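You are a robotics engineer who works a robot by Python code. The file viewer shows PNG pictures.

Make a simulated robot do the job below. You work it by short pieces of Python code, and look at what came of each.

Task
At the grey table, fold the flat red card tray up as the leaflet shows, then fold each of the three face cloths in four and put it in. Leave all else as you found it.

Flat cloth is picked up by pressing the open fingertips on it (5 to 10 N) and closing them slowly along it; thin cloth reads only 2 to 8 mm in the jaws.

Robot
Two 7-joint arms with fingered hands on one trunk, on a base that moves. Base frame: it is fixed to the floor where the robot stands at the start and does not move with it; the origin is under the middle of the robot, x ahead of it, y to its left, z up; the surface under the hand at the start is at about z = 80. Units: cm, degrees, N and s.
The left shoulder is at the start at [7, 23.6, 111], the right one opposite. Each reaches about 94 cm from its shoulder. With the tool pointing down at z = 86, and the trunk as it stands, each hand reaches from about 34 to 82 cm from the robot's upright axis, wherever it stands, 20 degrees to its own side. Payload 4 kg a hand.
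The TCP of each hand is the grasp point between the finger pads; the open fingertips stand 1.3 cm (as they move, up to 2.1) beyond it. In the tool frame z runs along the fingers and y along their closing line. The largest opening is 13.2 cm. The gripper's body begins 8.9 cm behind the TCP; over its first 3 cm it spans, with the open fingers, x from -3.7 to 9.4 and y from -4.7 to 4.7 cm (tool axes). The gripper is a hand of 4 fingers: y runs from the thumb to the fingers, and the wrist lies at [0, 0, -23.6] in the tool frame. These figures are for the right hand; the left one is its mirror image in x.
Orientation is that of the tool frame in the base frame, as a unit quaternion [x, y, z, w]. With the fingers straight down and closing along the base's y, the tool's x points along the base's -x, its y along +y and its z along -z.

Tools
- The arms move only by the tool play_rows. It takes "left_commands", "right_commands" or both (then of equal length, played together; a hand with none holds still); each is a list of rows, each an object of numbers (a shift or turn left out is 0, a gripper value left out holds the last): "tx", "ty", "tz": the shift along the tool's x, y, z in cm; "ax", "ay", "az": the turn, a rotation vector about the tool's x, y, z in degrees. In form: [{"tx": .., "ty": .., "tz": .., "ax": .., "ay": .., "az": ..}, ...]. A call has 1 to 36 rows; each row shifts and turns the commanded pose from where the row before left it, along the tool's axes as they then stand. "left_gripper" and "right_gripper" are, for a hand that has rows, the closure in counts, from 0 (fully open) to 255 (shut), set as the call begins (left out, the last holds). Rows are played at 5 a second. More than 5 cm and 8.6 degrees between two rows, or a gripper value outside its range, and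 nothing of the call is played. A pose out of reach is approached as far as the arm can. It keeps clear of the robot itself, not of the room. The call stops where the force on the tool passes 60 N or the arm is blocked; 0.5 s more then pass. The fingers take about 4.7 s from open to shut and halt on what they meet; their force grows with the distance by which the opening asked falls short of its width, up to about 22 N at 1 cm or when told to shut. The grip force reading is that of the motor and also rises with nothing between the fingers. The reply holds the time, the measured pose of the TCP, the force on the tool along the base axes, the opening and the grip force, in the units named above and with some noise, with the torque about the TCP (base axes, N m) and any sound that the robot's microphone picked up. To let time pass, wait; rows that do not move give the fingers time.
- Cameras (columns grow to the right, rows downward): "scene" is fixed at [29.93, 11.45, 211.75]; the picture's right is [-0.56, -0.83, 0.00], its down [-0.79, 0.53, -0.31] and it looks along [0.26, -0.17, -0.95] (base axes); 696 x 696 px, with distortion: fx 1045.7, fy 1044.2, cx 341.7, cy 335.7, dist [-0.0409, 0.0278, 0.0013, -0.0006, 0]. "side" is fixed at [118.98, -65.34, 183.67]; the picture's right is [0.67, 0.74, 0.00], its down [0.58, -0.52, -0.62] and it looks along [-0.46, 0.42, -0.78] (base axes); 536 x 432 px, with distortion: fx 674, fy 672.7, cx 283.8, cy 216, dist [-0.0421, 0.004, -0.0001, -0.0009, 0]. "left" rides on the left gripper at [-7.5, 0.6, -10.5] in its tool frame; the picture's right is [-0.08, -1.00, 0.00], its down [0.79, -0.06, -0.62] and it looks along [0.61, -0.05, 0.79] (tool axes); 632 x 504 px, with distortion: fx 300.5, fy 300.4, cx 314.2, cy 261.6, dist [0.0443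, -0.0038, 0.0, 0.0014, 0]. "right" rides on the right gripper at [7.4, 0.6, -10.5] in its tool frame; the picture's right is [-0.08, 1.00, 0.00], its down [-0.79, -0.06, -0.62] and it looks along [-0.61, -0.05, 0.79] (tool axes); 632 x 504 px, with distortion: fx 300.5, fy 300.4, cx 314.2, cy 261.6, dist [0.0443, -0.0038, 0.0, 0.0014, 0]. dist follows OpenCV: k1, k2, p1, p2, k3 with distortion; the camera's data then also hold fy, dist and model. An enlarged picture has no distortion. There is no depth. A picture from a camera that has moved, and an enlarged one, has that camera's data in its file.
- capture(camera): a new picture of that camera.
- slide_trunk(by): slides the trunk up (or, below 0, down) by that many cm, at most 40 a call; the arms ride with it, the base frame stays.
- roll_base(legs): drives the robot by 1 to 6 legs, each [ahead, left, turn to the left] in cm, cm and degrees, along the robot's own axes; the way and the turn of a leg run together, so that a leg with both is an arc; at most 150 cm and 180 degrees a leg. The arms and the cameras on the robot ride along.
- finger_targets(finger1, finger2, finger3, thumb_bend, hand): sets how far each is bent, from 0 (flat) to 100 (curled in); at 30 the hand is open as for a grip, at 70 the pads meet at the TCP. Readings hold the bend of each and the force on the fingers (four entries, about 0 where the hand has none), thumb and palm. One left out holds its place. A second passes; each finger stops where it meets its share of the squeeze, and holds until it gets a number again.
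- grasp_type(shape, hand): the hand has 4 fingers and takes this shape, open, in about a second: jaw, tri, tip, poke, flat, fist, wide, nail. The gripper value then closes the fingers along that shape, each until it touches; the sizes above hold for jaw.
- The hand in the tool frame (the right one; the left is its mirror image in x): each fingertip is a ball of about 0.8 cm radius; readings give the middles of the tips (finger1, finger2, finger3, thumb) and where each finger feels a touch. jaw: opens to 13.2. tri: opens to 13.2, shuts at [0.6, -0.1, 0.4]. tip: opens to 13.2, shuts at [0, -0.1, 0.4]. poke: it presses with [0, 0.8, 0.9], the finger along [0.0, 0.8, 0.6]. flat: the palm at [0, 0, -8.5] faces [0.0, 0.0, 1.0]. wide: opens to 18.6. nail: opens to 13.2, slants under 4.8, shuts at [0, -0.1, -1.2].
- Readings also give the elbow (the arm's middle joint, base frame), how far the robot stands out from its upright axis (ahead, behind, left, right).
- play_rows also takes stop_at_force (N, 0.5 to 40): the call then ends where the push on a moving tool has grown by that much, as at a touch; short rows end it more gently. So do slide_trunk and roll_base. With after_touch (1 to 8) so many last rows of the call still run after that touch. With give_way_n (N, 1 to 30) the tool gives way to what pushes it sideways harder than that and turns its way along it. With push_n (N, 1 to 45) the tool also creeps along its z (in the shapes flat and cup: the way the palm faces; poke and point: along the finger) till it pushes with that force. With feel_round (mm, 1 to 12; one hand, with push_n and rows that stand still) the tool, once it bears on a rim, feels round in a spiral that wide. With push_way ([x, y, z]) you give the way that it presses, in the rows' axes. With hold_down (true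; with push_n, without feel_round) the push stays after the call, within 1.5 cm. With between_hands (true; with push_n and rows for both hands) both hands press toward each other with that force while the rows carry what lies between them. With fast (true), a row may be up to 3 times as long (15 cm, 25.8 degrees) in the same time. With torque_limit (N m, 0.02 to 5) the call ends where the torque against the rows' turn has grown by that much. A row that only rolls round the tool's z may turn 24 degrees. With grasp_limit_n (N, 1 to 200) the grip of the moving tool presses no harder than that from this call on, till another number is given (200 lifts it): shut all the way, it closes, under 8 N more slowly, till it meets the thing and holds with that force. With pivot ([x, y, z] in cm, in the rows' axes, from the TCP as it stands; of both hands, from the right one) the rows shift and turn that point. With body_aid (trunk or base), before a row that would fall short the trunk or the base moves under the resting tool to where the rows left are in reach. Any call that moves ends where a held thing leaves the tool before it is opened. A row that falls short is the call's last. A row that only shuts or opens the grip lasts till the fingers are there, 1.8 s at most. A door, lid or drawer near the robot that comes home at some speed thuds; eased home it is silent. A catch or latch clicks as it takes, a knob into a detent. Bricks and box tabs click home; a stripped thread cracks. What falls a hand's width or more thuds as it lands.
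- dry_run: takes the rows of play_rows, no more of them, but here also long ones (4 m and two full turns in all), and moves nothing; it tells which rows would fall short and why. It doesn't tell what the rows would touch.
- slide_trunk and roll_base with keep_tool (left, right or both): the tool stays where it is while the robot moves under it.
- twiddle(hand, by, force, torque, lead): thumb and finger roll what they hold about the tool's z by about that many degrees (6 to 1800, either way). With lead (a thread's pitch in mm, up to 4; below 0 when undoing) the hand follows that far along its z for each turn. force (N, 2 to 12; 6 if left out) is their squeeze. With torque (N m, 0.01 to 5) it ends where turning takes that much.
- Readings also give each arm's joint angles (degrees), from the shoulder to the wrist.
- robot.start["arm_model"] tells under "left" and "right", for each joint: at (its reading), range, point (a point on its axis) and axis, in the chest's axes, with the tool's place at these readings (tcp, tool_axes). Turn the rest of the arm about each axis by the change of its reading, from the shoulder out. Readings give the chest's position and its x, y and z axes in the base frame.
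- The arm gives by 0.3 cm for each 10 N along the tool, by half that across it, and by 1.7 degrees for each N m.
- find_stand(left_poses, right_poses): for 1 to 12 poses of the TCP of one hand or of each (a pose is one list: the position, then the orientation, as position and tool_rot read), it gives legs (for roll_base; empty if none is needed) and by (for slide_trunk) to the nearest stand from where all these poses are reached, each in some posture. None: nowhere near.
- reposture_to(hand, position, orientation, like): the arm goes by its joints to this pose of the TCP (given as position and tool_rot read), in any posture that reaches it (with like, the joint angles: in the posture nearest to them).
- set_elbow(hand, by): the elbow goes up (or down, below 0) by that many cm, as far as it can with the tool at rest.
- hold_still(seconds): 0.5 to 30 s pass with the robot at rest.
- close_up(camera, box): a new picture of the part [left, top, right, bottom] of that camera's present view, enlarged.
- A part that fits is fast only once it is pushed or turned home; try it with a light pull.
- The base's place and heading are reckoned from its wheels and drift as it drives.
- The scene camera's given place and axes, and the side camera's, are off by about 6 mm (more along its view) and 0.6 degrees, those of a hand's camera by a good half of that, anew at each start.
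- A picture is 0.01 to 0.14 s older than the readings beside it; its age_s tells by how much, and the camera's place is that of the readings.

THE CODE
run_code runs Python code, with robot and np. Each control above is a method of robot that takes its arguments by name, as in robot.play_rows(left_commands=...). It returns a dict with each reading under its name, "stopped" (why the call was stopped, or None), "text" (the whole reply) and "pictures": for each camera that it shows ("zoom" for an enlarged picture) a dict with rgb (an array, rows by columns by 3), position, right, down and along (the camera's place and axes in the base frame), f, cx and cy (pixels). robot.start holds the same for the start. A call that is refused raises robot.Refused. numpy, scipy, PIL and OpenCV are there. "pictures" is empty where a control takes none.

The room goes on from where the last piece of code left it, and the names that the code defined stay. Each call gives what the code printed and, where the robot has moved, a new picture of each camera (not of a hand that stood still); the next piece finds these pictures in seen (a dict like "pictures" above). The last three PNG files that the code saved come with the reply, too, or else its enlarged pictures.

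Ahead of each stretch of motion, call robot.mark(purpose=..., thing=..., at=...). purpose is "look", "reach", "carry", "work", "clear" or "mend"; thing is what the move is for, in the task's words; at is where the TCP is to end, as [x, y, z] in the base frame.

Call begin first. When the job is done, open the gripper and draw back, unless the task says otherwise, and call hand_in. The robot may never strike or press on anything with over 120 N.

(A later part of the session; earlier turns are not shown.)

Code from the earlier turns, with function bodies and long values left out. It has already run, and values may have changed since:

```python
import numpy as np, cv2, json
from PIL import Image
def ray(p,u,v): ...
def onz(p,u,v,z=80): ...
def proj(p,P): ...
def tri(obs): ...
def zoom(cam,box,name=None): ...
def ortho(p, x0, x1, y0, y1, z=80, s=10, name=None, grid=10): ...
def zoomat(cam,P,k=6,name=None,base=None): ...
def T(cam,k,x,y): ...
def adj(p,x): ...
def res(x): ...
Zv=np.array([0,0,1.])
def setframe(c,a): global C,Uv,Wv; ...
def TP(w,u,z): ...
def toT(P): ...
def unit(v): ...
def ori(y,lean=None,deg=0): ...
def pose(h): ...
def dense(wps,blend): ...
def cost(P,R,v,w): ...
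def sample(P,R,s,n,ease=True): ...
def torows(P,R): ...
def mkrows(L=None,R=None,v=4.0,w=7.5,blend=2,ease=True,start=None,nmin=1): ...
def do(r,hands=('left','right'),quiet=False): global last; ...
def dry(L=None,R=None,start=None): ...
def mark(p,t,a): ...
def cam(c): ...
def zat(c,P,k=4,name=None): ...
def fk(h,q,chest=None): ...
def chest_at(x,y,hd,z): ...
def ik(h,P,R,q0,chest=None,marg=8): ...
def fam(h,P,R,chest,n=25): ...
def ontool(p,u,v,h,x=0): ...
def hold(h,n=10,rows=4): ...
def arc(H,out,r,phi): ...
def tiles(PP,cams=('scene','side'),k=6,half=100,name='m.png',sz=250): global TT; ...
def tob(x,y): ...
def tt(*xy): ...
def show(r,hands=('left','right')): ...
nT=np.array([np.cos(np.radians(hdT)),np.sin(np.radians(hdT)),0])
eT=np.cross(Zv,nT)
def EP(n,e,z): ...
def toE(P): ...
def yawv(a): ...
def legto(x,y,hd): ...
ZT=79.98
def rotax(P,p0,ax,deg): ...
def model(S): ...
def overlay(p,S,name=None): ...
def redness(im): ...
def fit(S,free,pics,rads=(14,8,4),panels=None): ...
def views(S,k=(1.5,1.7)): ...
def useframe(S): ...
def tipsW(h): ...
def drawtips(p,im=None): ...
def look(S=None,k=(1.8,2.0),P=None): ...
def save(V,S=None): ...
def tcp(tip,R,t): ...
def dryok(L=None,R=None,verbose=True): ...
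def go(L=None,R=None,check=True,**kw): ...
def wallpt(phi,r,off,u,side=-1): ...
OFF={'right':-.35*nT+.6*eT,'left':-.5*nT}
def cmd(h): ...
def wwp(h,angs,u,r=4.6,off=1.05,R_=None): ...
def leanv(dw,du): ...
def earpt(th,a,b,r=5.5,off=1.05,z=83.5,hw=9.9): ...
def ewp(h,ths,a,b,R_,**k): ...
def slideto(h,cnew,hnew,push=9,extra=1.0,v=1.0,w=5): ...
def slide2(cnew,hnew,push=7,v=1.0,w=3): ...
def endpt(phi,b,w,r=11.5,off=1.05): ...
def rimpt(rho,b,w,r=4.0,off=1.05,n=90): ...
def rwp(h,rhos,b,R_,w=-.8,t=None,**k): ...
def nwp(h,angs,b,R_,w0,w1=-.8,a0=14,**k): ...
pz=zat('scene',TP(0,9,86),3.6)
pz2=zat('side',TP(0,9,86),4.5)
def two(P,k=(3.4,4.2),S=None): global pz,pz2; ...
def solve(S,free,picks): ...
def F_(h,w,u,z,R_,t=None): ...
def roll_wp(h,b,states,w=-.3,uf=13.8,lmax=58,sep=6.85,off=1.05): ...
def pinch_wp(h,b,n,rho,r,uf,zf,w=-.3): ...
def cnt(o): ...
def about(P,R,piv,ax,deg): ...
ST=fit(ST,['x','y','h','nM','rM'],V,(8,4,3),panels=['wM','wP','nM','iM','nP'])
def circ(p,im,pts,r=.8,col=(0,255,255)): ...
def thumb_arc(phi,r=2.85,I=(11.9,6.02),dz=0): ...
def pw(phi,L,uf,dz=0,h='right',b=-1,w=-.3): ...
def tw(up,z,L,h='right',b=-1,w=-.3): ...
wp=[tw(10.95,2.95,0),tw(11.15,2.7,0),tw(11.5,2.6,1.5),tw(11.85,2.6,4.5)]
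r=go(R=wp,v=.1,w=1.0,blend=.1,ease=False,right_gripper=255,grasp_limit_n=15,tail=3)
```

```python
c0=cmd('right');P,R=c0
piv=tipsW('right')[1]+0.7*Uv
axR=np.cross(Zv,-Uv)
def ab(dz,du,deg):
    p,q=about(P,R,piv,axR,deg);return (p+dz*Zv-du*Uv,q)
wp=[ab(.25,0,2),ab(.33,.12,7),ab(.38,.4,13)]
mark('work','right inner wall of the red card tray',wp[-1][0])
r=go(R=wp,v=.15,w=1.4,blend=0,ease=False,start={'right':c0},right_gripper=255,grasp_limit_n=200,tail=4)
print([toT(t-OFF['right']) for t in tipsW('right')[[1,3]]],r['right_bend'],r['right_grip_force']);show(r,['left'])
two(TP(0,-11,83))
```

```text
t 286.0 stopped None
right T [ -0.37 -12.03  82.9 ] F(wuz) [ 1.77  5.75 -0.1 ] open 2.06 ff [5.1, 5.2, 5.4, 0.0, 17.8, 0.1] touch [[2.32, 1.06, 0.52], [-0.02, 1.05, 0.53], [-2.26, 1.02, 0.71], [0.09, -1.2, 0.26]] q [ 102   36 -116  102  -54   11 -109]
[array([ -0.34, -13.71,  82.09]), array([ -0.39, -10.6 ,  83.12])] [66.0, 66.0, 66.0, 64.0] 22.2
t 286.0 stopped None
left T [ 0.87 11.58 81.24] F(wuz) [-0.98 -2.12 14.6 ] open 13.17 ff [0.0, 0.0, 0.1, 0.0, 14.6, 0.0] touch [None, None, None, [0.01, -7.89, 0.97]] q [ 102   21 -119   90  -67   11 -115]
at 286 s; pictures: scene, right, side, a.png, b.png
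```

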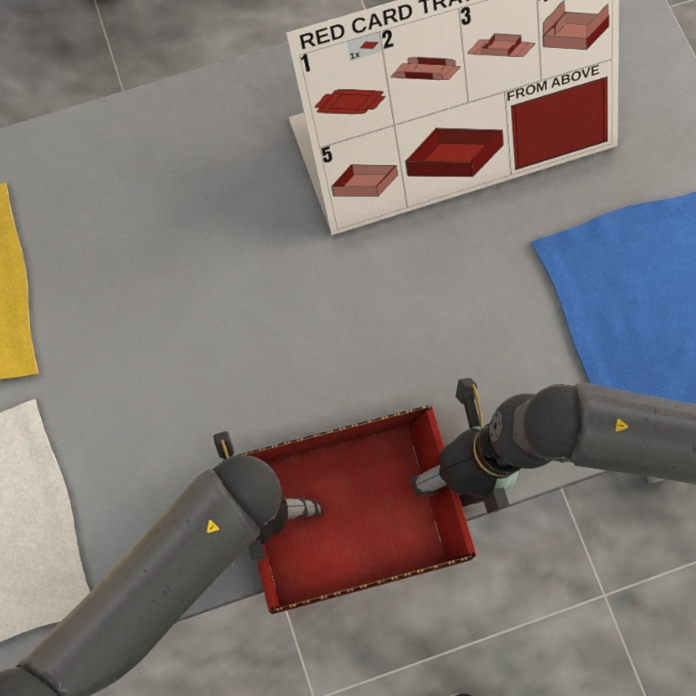

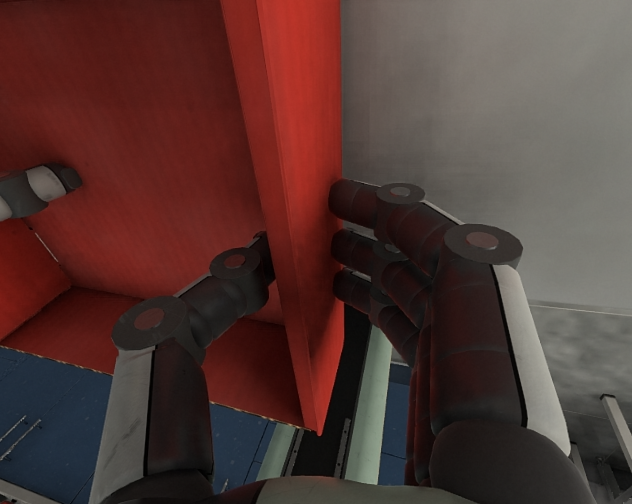

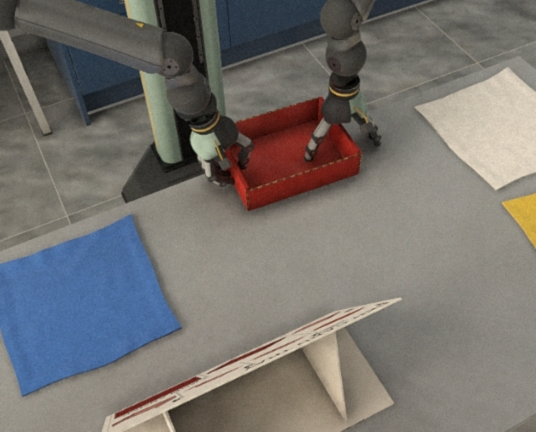

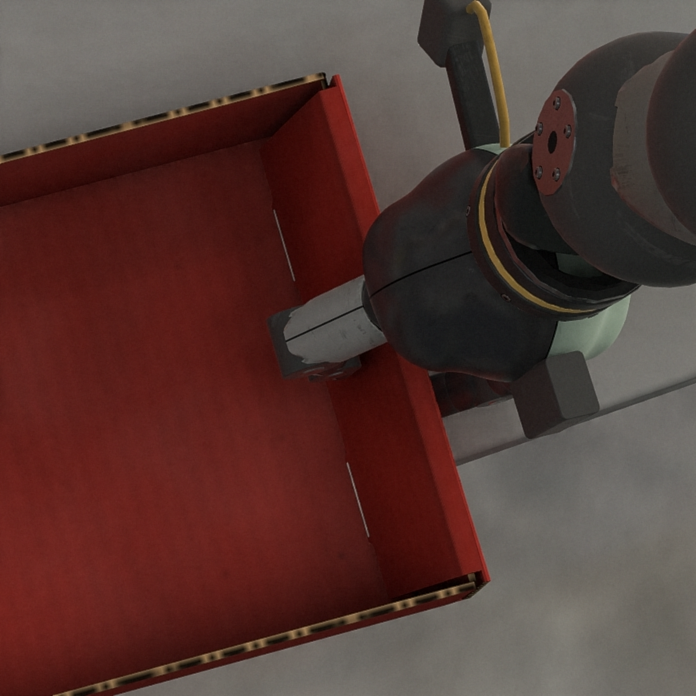

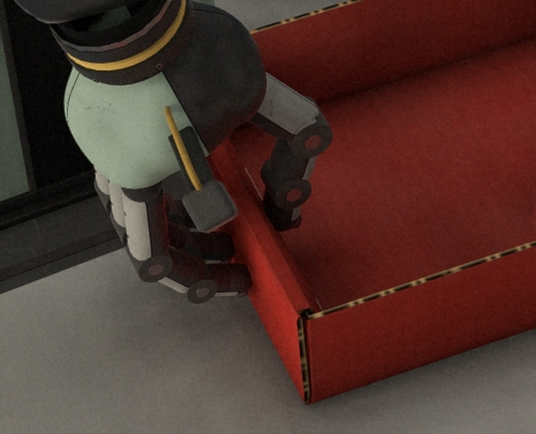

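```python
print('torque about w',np.array(r['right_wrist_torque'])@Wv,r['right_fingertips'])
c0=cmd('right');P,R=c0
piv=tipsW('right')[1]+0.7*Uv
wp=[ab(.08,.1,3.5),ab(.2,.45,7)]
mark('work','right inner wall of the red card tray',wp[-1][0])
r=go(R=wp,v=.12,w=1.2,blend=0,ease=False,start={'right':c0},tail=4)
print([toT(t-OFF['right']) for t in tipsW('right')[[1,3]]],r['right_bend'],r['right_grip_force'],np.array(r['right_wrist_torque'])@Wv);show(r,['left'])
two(TP(0,-11,83))
```

```text
torque about w -0.3319773151836308 [[2.32, 1.56, 0.35], [0.02, 1.49, 0.39], [-2.29, 1.43, 0.37], [-0.01, -1.79, 0.31]]
t 288.4 stopped None
right T [ -0.39 -12.47  83.07] F(wuz) [ 1.97  9.3  -0.2 ] open 1.97 ff [5.0, 4.6, 4.8, 0.1, 19.8, 0.0] touch [[2.31, 1.0, 0.61], [0.03, 1.02, 0.71], [-2.28, 1.02, 0.79], [0.05, -1.23, 0.19]] q [ 100   42 -115  103  -49   13 -113]
[array([ -0.34, -14.14,  81.99]), array([ -0.43, -10.92,  83.56])] [66.0, 66.0, 66.0, 64.0] 22.0 -0.3857519152167524
t 288.4 stopped None
left T [ 0.86 11.4  81.2 ] F(wuz) [-0.73 -6.36 15.4 ] open 13.2 ff [0.0, 0.0, 0.0, 0.1, 15.4, 0.0] touch [None, None, None, [0.15, -7.83, 0.91]] q [ 102   21 -118   90  -66   10 -115]
at 288 s; pictures: scene, right, side, a.png, b.png
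```

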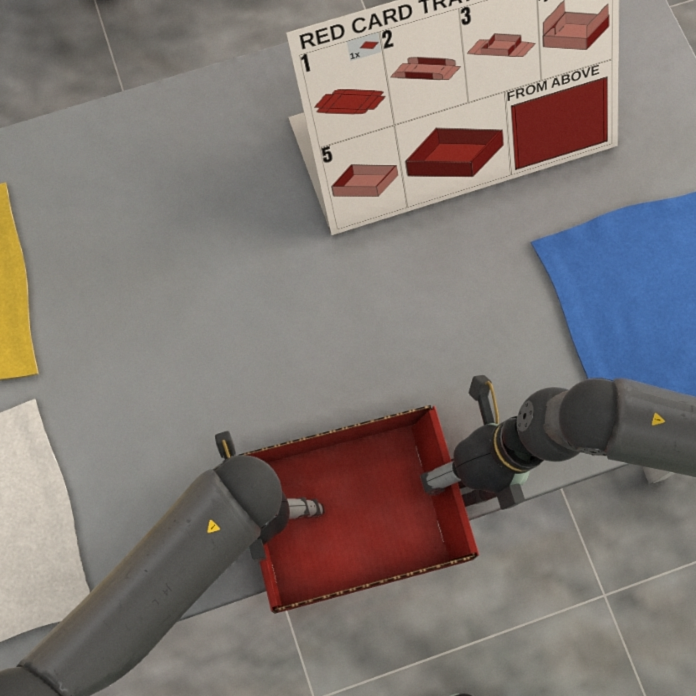

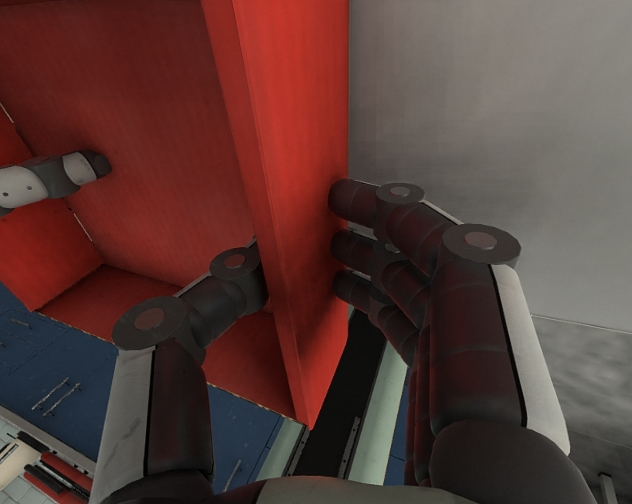

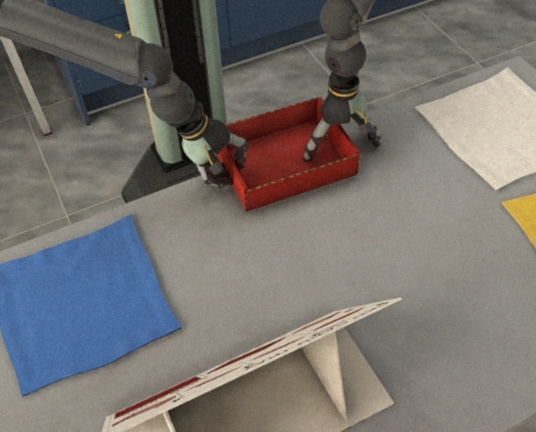

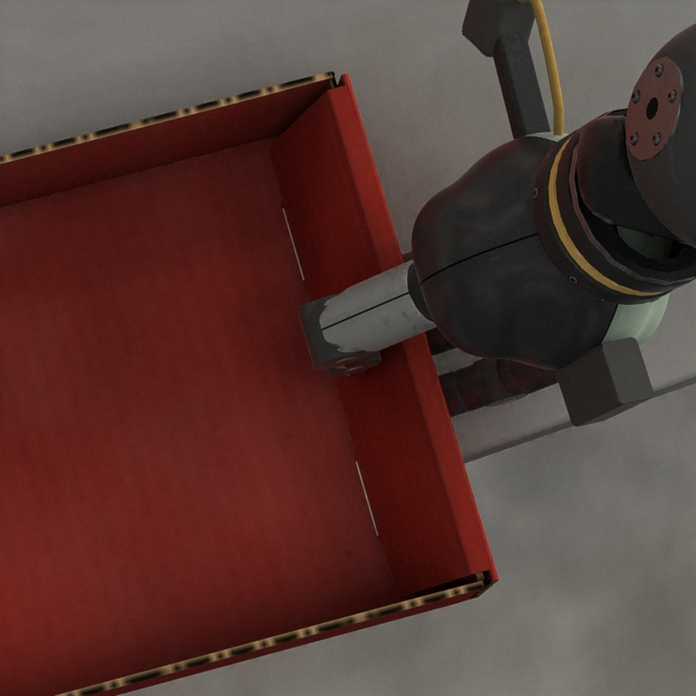

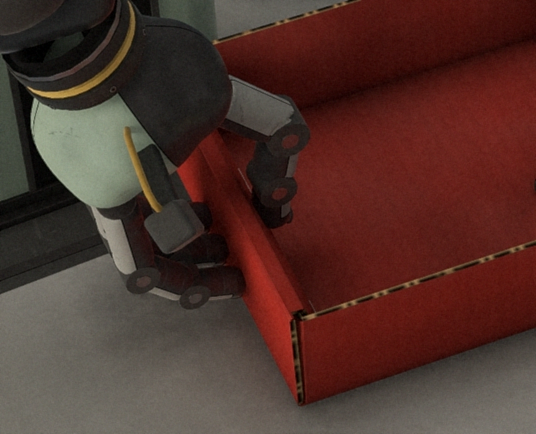

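```python
def bright(p,g=.6): return (255*(p['rgb']/255.)**g).astype(np.uint8)
p1=zat('side',TP(8.8,-12.3,86),18);Image.fromarray(bright(p1)).save('a.png')
p2=zat('scene',TP(-7,-11.8,83),10);Image.fromarray(bright(p2)).save('b.png')
p3=zat('right',TP(-8.8,-12.3,86),6);Image.fromarray(bright(p3)).save('c.png')
```

```text
at 288 s; pictures: a.png, b.png, c.png
```

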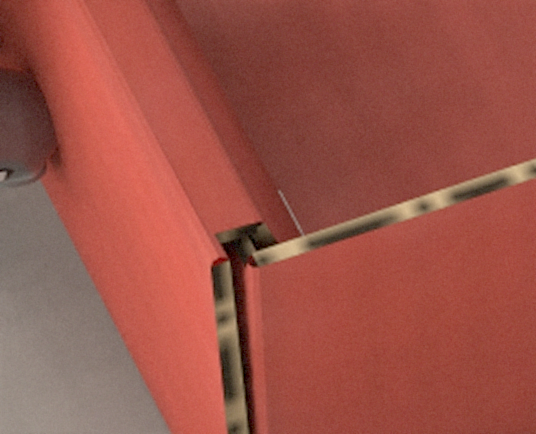

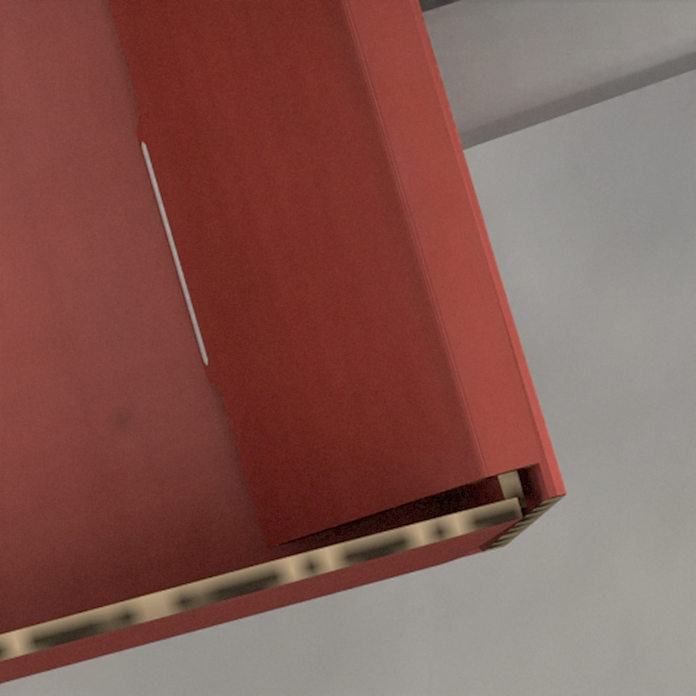

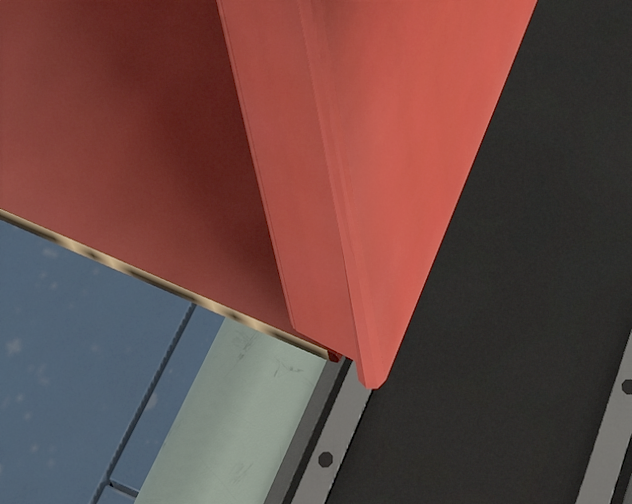

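```python
c0=cmd('right')
wp=[tw(12.25,2.95,20),tw(11.85,2.5,8),tw(11.62,2.1,-3)]
mark('mend','right inner wall of the red card tray: pinch lower',wp[-1][0])
r=go(R=wp,v=.3,w=3,blend=.2,ease=False,start={'right':c0},right_gripper=cnt(2.8),tail=1)
print([toT(t-OFF['right']) for t in tipsW('right')[[1,3]]],r['right_bend'],r['right_grip_force'],np.array(r['right_wrist_torque'])@Wv);show(r,['left'])
V=look(k=(2.4,2.8));S3=fit({**ST,'nM':89,'rM':90,'iM':65},['x','y','h'],V,(8,4,3),panels=['wM','wP','nM','nP']);print(toT([S3['x'],S3['y'],80]))
two(TP(0,-11,83))
```

```text
t 291.3 stopped None
right T [ -0.21 -11.44  82.41] F(wuz) [-0.73 -1.61  2.2 ] open 2.61 ff [0.9, 1.1, 1.3, 0.0, 1.8, 0.1] touch [[2.27, 1.28, 0.46], [0.04, 1.28, 0.39], [-2.23, 1.42, 0.5], [0.02, -1.57, 0.68]] q [ 104   18 -118   94  -68   11 -102]
[array([ -0.27, -13.88,  82.08]), array([-0.24, -9.66, 81.94])] [63.0, 63.0, 63.0, 63.0] 0.0 -0.06640252445323536
t 291.3 stopped None
left T [ 0.89 11.49 81.25] F(wuz) [ 0.41 -3.45 16.2 ] open 13.15 ff [0.0, 0.0, 0.0, 0.0, 16.1, 0.0] touch [None, None, None, [0.09, -7.93, 0.93]] q [ 102   21 -118   90  -66   11 -115]
fit {'x': 46.31, 'y': 1.12, 'h': -18.42} n [53, 28] med 0.05
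[ 0.04 -0.34 80.  ]
at 291 s; pictures: scene, right, side, a.png, b.png
```

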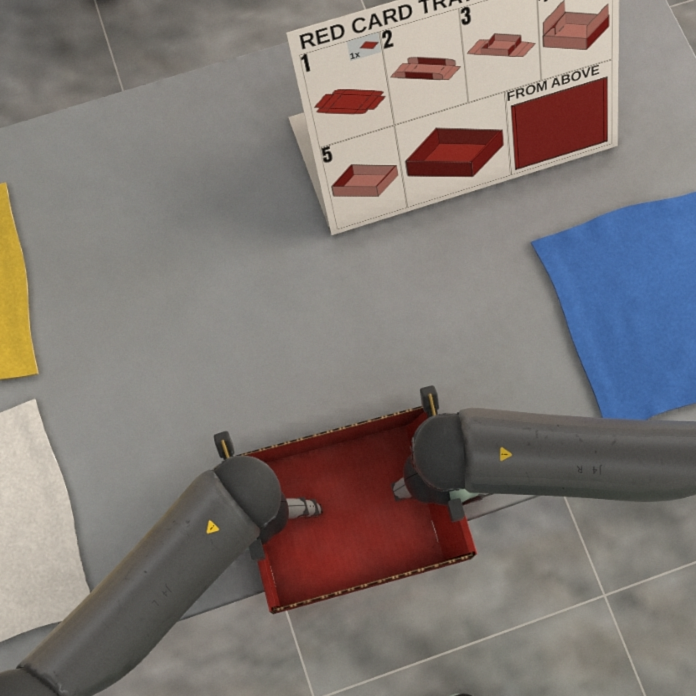

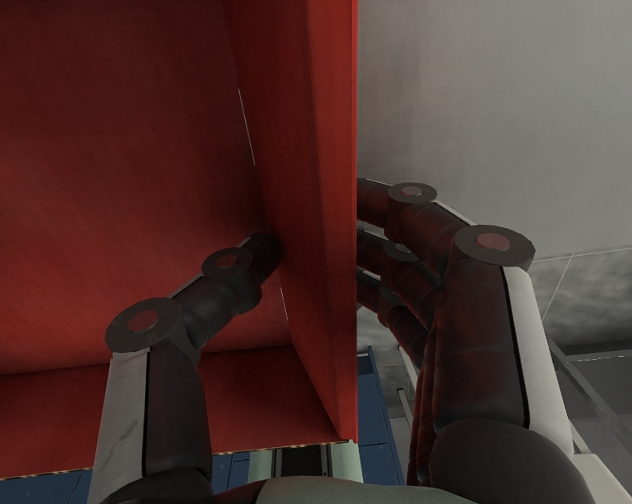

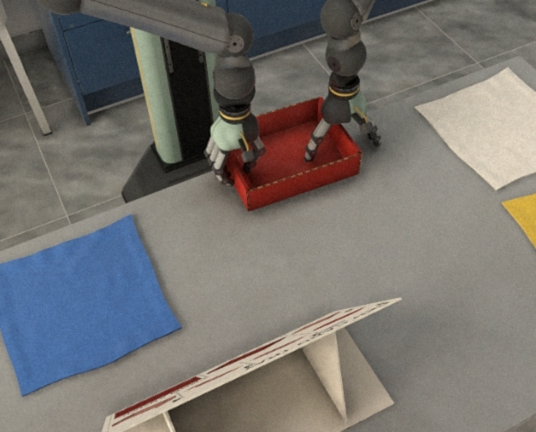

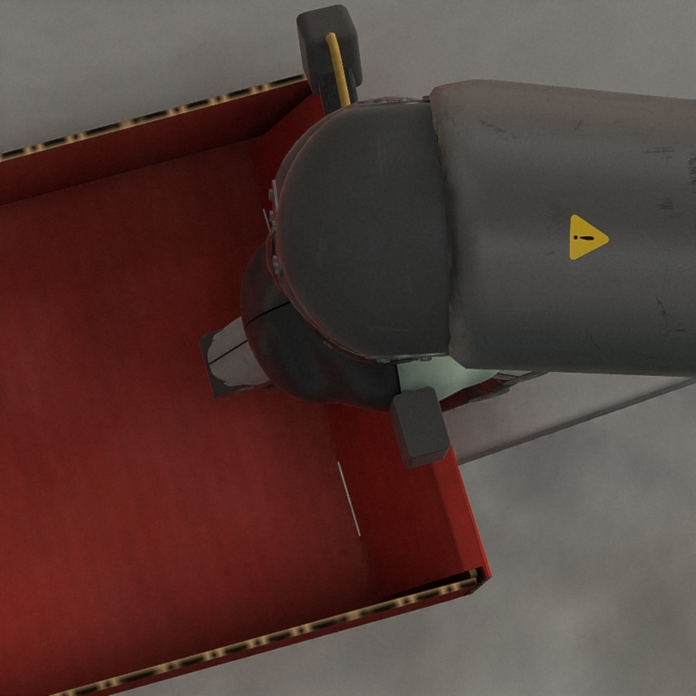

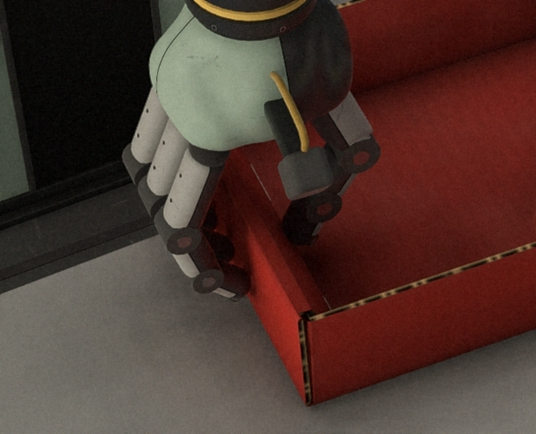

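```python
c0=cmd('right')
wp=[tw(11.9,2.45,-1),tw(12.2,2.55,4),tw(12.6,2.65,10)]
mark('work','right inner wall of the red card tray',wp[-1][0])
r=go(R=wp,v=.1,w=1.2,blend=.1,ease=False,start={'right':c0},right_gripper=255,tail=5)
print([toT(t-OFF['right']) for t in tipsW('right')[[1,3]]],r['right_bend'],r['right_grip_force'],np.array(r['right_wrist_torque'])@Wv);show(r,['left'])
two(TP(0,-11,83))
```

```text
t 294.7 stopped None
right T [ -0.26 -12.11  82.41] F(wuz) [ 0.03  0.54 -2.4 ] open 1.5 ff [4.9, 4.7, 4.7, 0.0, 14.1, 0.1] touch [[2.24, 0.56, 0.3], [-0.03, 0.73, 0.38], [-2.31, 0.66, 0.31], [-0.04, -0.69, 0.24]] q [ 103   30 -117  100  -59   11 -106]
[array([ -0.34, -13.67,  81.99]), array([ -0.27, -11.05,  82.38])] [68.0, 68.0, 68.0, 66.0] 22.1 -0.1644278205805742
t 294.7 stopped None
left T [ 0.88 11.56 81.28] F(wuz) [-0.38 -1.71 17.1 ] open 13.2 ff [0.0, 0.1, 0.0, 0.1, 17.0, 0.0] touch [None, None, None, [0.18, -7.91, 1.12]] q [ 102   21 -118   90  -66   11 -115]
at 295 s; pictures: scene, right, side, a.png, b.png
```

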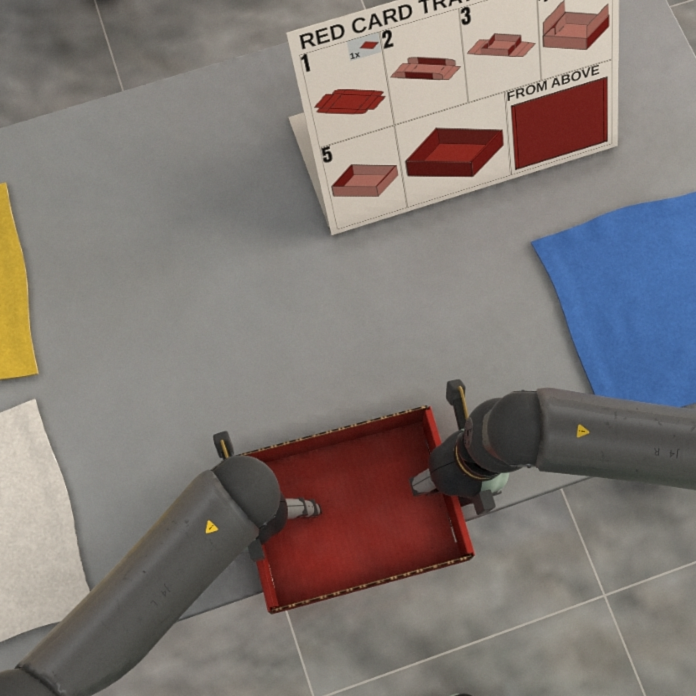

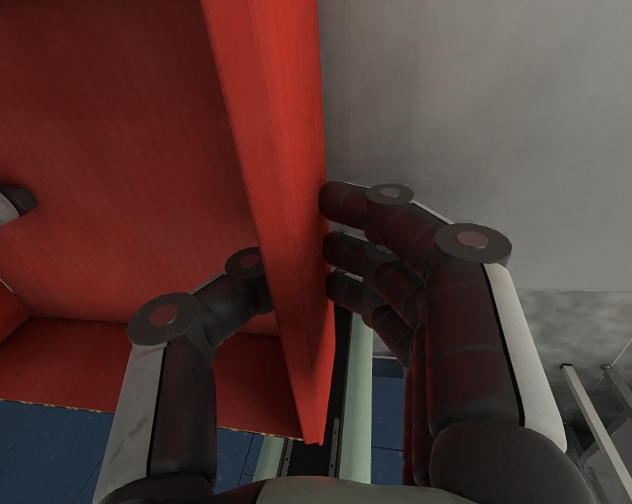

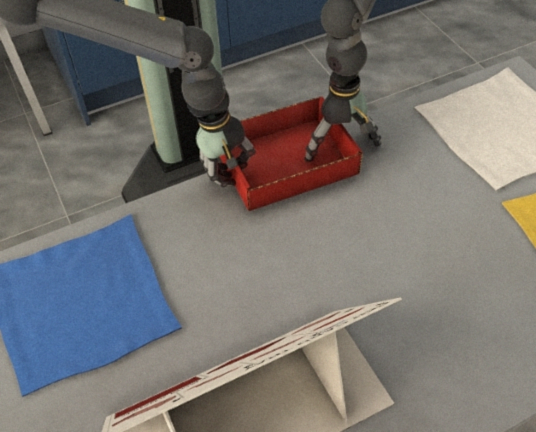

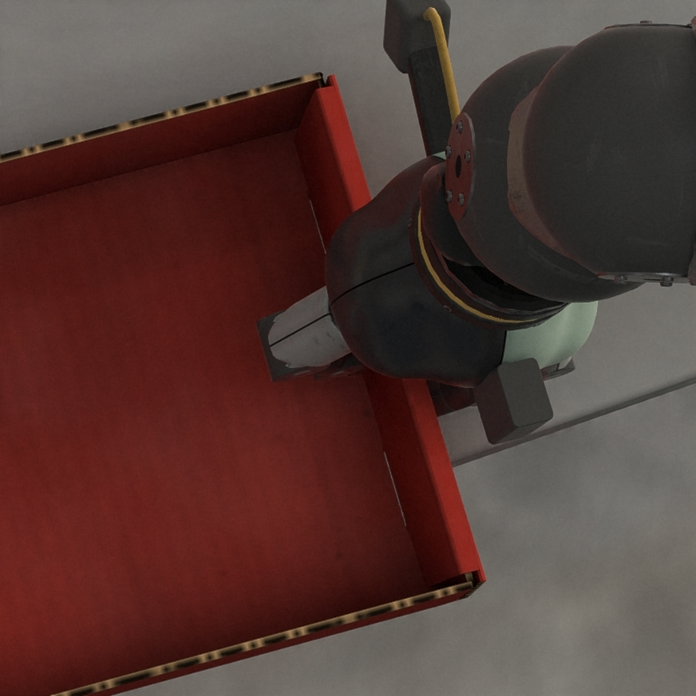

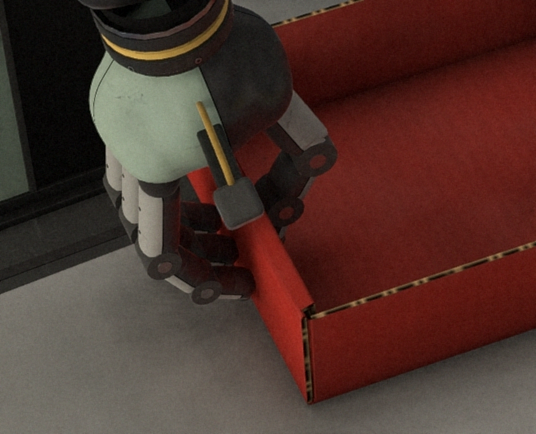

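```python
p2=zat('scene',TP(-6,-11.8,82),12);Image.fromarray(bright(p2)).save('a.png')
p1=zat('side',TP(8.8,-12.3,86),18);Image.fromarray(bright(p1)).save('b.png')
p3=zat('right',TP(-8.8,-12.3,86),6);Image.fromarray(bright(p3)).save('c.png');print(r['right_fingertips'])
```

```text
[[2.27, 1.2, 0.29], [-0.08, 1.24, 0.21], [-2.31, 1.19, 0.43], [-0.01, -1.4, 0.27]]
at 295 s; pictures: a.png, b.png, c.png
```

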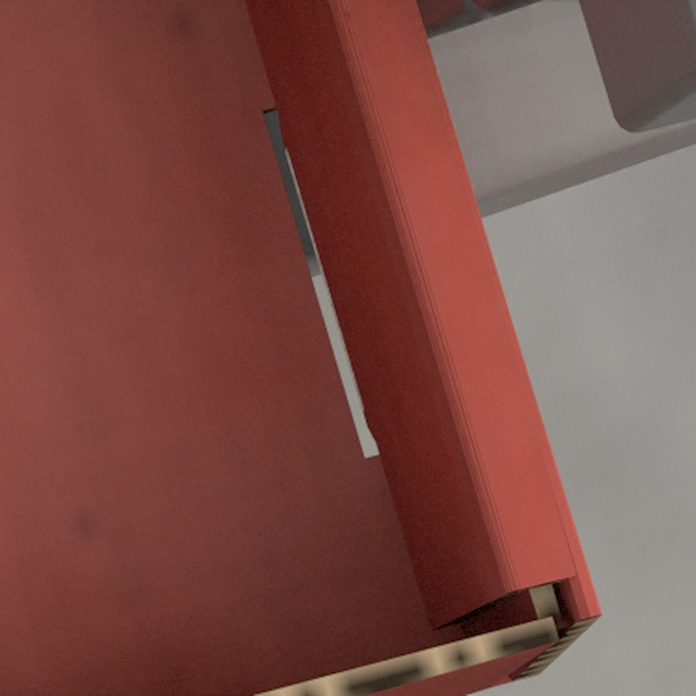

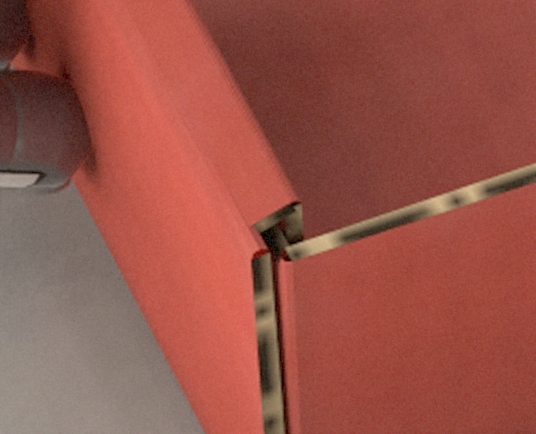

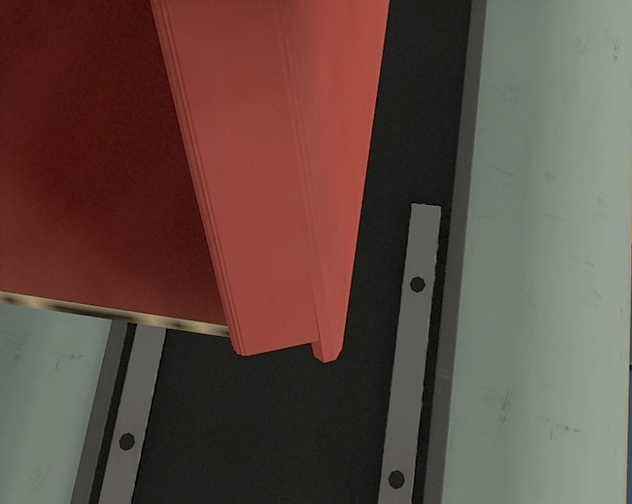

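```python
c0=cmd('right');P,R=c0
piv=tipsW('right')[1]+0.7*Uv
wp=[ab(-.4,-.05,-6),ab(-.9,-.1,-12),ab(-1.75,-.1,-13)]
mark('work','right inner wall of the red card tray: press the tabs into the slots',wp[-1][0])
r=go(R=wp,v=.18,w=1.8,blend=.1,ease=False,start={'right':c0},tail=2,stop_at_force=38)
print([toT(t-OFF['right']) for t in tipsW('right')[[1,3]]],r['right_bend'],r['right_grip_force'],np.array(r['right_wrist_torque'])@Wv);show(r,['left'])
p2=zat('scene',TP(-6,-11.8,82),12);Image.fromarray(bright(p2)).save('a.png')
p1=zat('side',TP(8.8,-12.3,86),18);Image.fromarray(bright(p1)).save('b.png')
p3=zat('right',TP(-8.8,-12.3,86),6);Image.fromarray(bright(p3)).save('c.png')
```

```text
t 298.1 stopped None
right T [ -0.28 -11.82  81.9 ] F(wuz) [-4.02 -4.08 27.1 ] open 1.41 ff [8.2, 8.2, 9.1, 0.1, 21.1, 0.0] touch [[2.3, 0.81, 0.27], [0.09, 0.84, 0.3], [-2.32, 0.85, 0.41], [0.0, -0.14, 0.0]] q [ 104   18 -119   94  -68   11 -102]
  | heard: click, click
[array([ -0.33, -13.4 ,  81.57]), array([ -0.26, -11.36,  81.87])] [68.0, 68.0, 67.0, 68.0] 22.0 -0.22134174817745123
t 298.1 stopped None
left T [ 0.85 11.64 81.26] F(wuz) [ 0.22 -0.35 17.4 ] open 13.2 ff [0.0, 0.0, 0.1, 0.0, 17.4, 0.1] touch [None, None, None, [0.03, -7.6, 1.09]] q [ 102   21 -119   89  -66   11 -115]
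  | heard: click, click
at 298 s; pictures: scene, right, side, a.png, b.png, c.png
```

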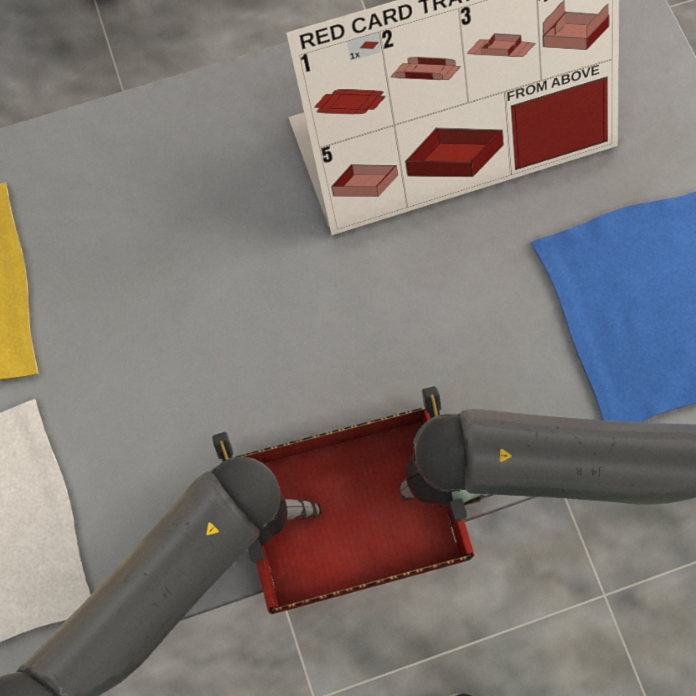

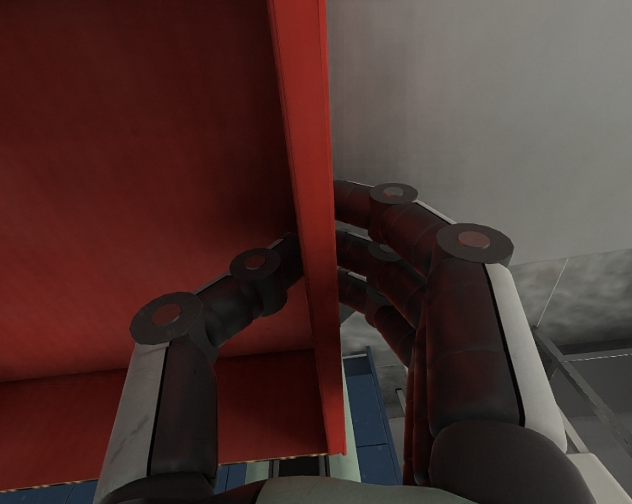

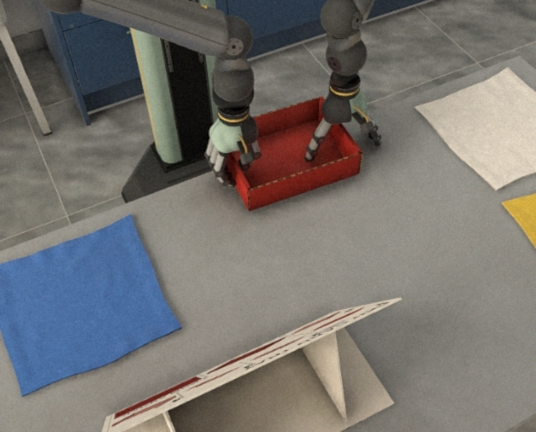

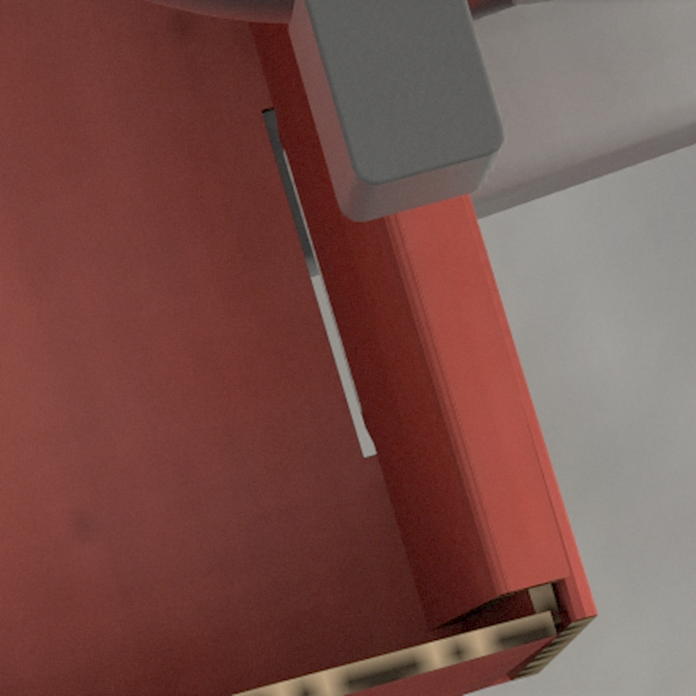

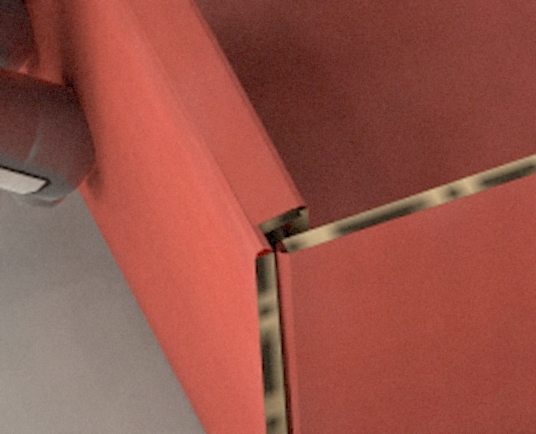

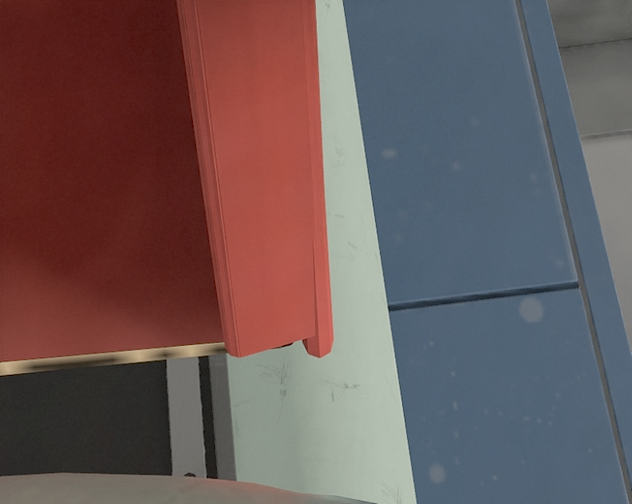

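```python
ST.update(nM=90,rM=90,iM=90)
V=look(k=(2.4,2.8));ST=fit(ST,['x','y','h'],V,(8,4,3),panels=['wM','wP','nM','nP']);useframe(ST)
print('tray E',toE([ST['x'],ST['y'],80]),'orig',toE([57.75,-2.57,80]))
for nm,c in dict(blue=[(63,-39.5),(36,-32),(29.5,-58),(56.5,-66)],white=[(82,27.5),(54,33.5),(59,61),(87,55)],yellow=[(84.5,25),(111.5,16)],leaf=[(79,-19.5),(69,-59)],legs=[(28,-38),(50,45)]).items():
    print(nm,[np.round(toE([x,y,80])[:2],1).tolist() for x,y in c])
pb=zat('side',[46,-49,80],2.3,'a.png')
pc=zat('scene',[52,-44,80],3,'b.png')
pw_=zat('scene',[75,30,80],2,'c.png')
```

```text
fit {'x': 46.34, 'y': 1.25, 'h': -18.63} n [56, 29] med 0.48
tray E [ 5.37  0.85 80.  ] orig [17.38  0.08 80.  ]
blue [[31.9, -34.3], [3.9, -33.9], [4.3, -60.7], [32.5, -61.5]]
white [[33.1, 35.4], [4.5, 34.0], [2.3, 61.8], [30.9, 63.2]]
yellow [[36.2, 33.6], [64.6, 31.8]]
leaf [[42.3, -10.8], [42.7, -51.6]]
legs [[-2.3, -41.8], [-2.3, 44.1]]
at 298 s; pictures: a.png, b.png, c.png
```

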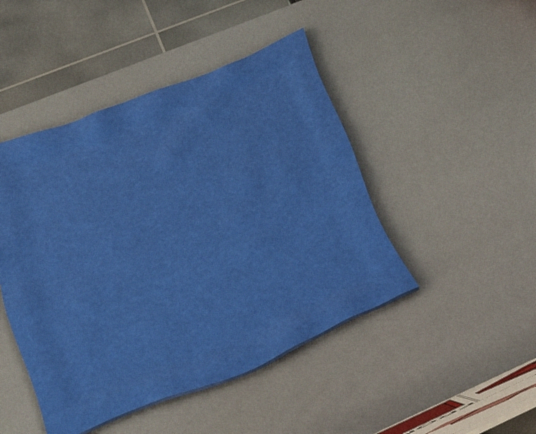

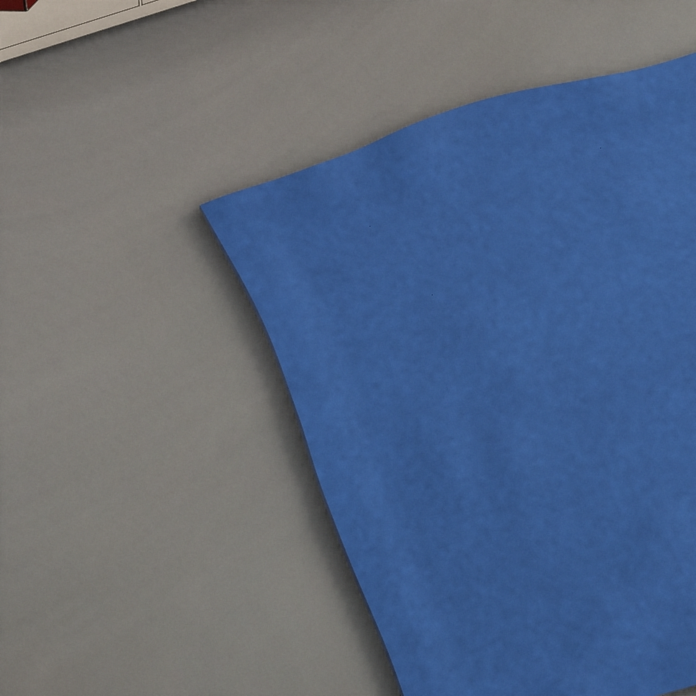

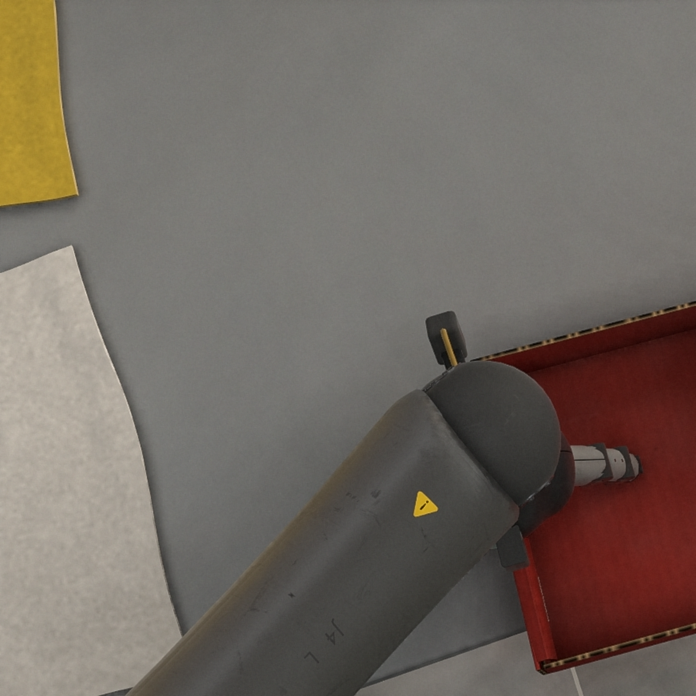

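```python
cl,cr=cmd('left'),cmd('right');PL,RL=pose('left');PR,RR=pose('right')
dn=(15.3-5.37)*nT-.4*eT
print(dryok(R=[(PR+.35*Zv+dn,RR)]))
mark('clear','floor of the red card tray',PL+11*Zv)
go(L=[(PL+11*Zv,RL)],R=[(PR+.35*Zv,RR)],v=2.5,start={'left':cl,'right':cr},quiet=True)
mark('carry','red card tray, back onto the table',PR+.35*Zv+dn)
P1,R1=pose('right')
go(R=[(P1+dn,R1)],v=1.3)
V=look(k=(2.4,2.8),P=np.array([ST['x'],ST['y'],82])+dn)
ST=fit({**ST,'x':ST['x']+dn[0],'y':ST['y']+dn[1]},['x','y','h'],V,(14,8,4),panels=['wM','wP','nM','nP']);useframe(ST);print(toE([ST['x'],ST['y'],80]))
```

```text
True
t 302.8 stopped None
right T [  9.64 -11.39  81.98] F(wuz) [-1.26 -0.32  4.2 ] open 1.28 ff [5.8, 5.7, 6.1, 0.0, 17.0, 0.1] touch [[2.34, 0.76, 0.36], [-0.01, 0.74, 0.38], [-2.25, 0.8, 0.36], [-0.06, -0.15, 0.11]] q [ 102    8 -124   66  -67   22 -118]
fit {'x': 55.91, 'y': -1.68, 'h': -18.28} n [10, 55] med 0.21
[15.38  0.47 80.  ]
at 303 s; pictures: scene, right, left, side, 790_zoom.png, 792_zoom.png
```

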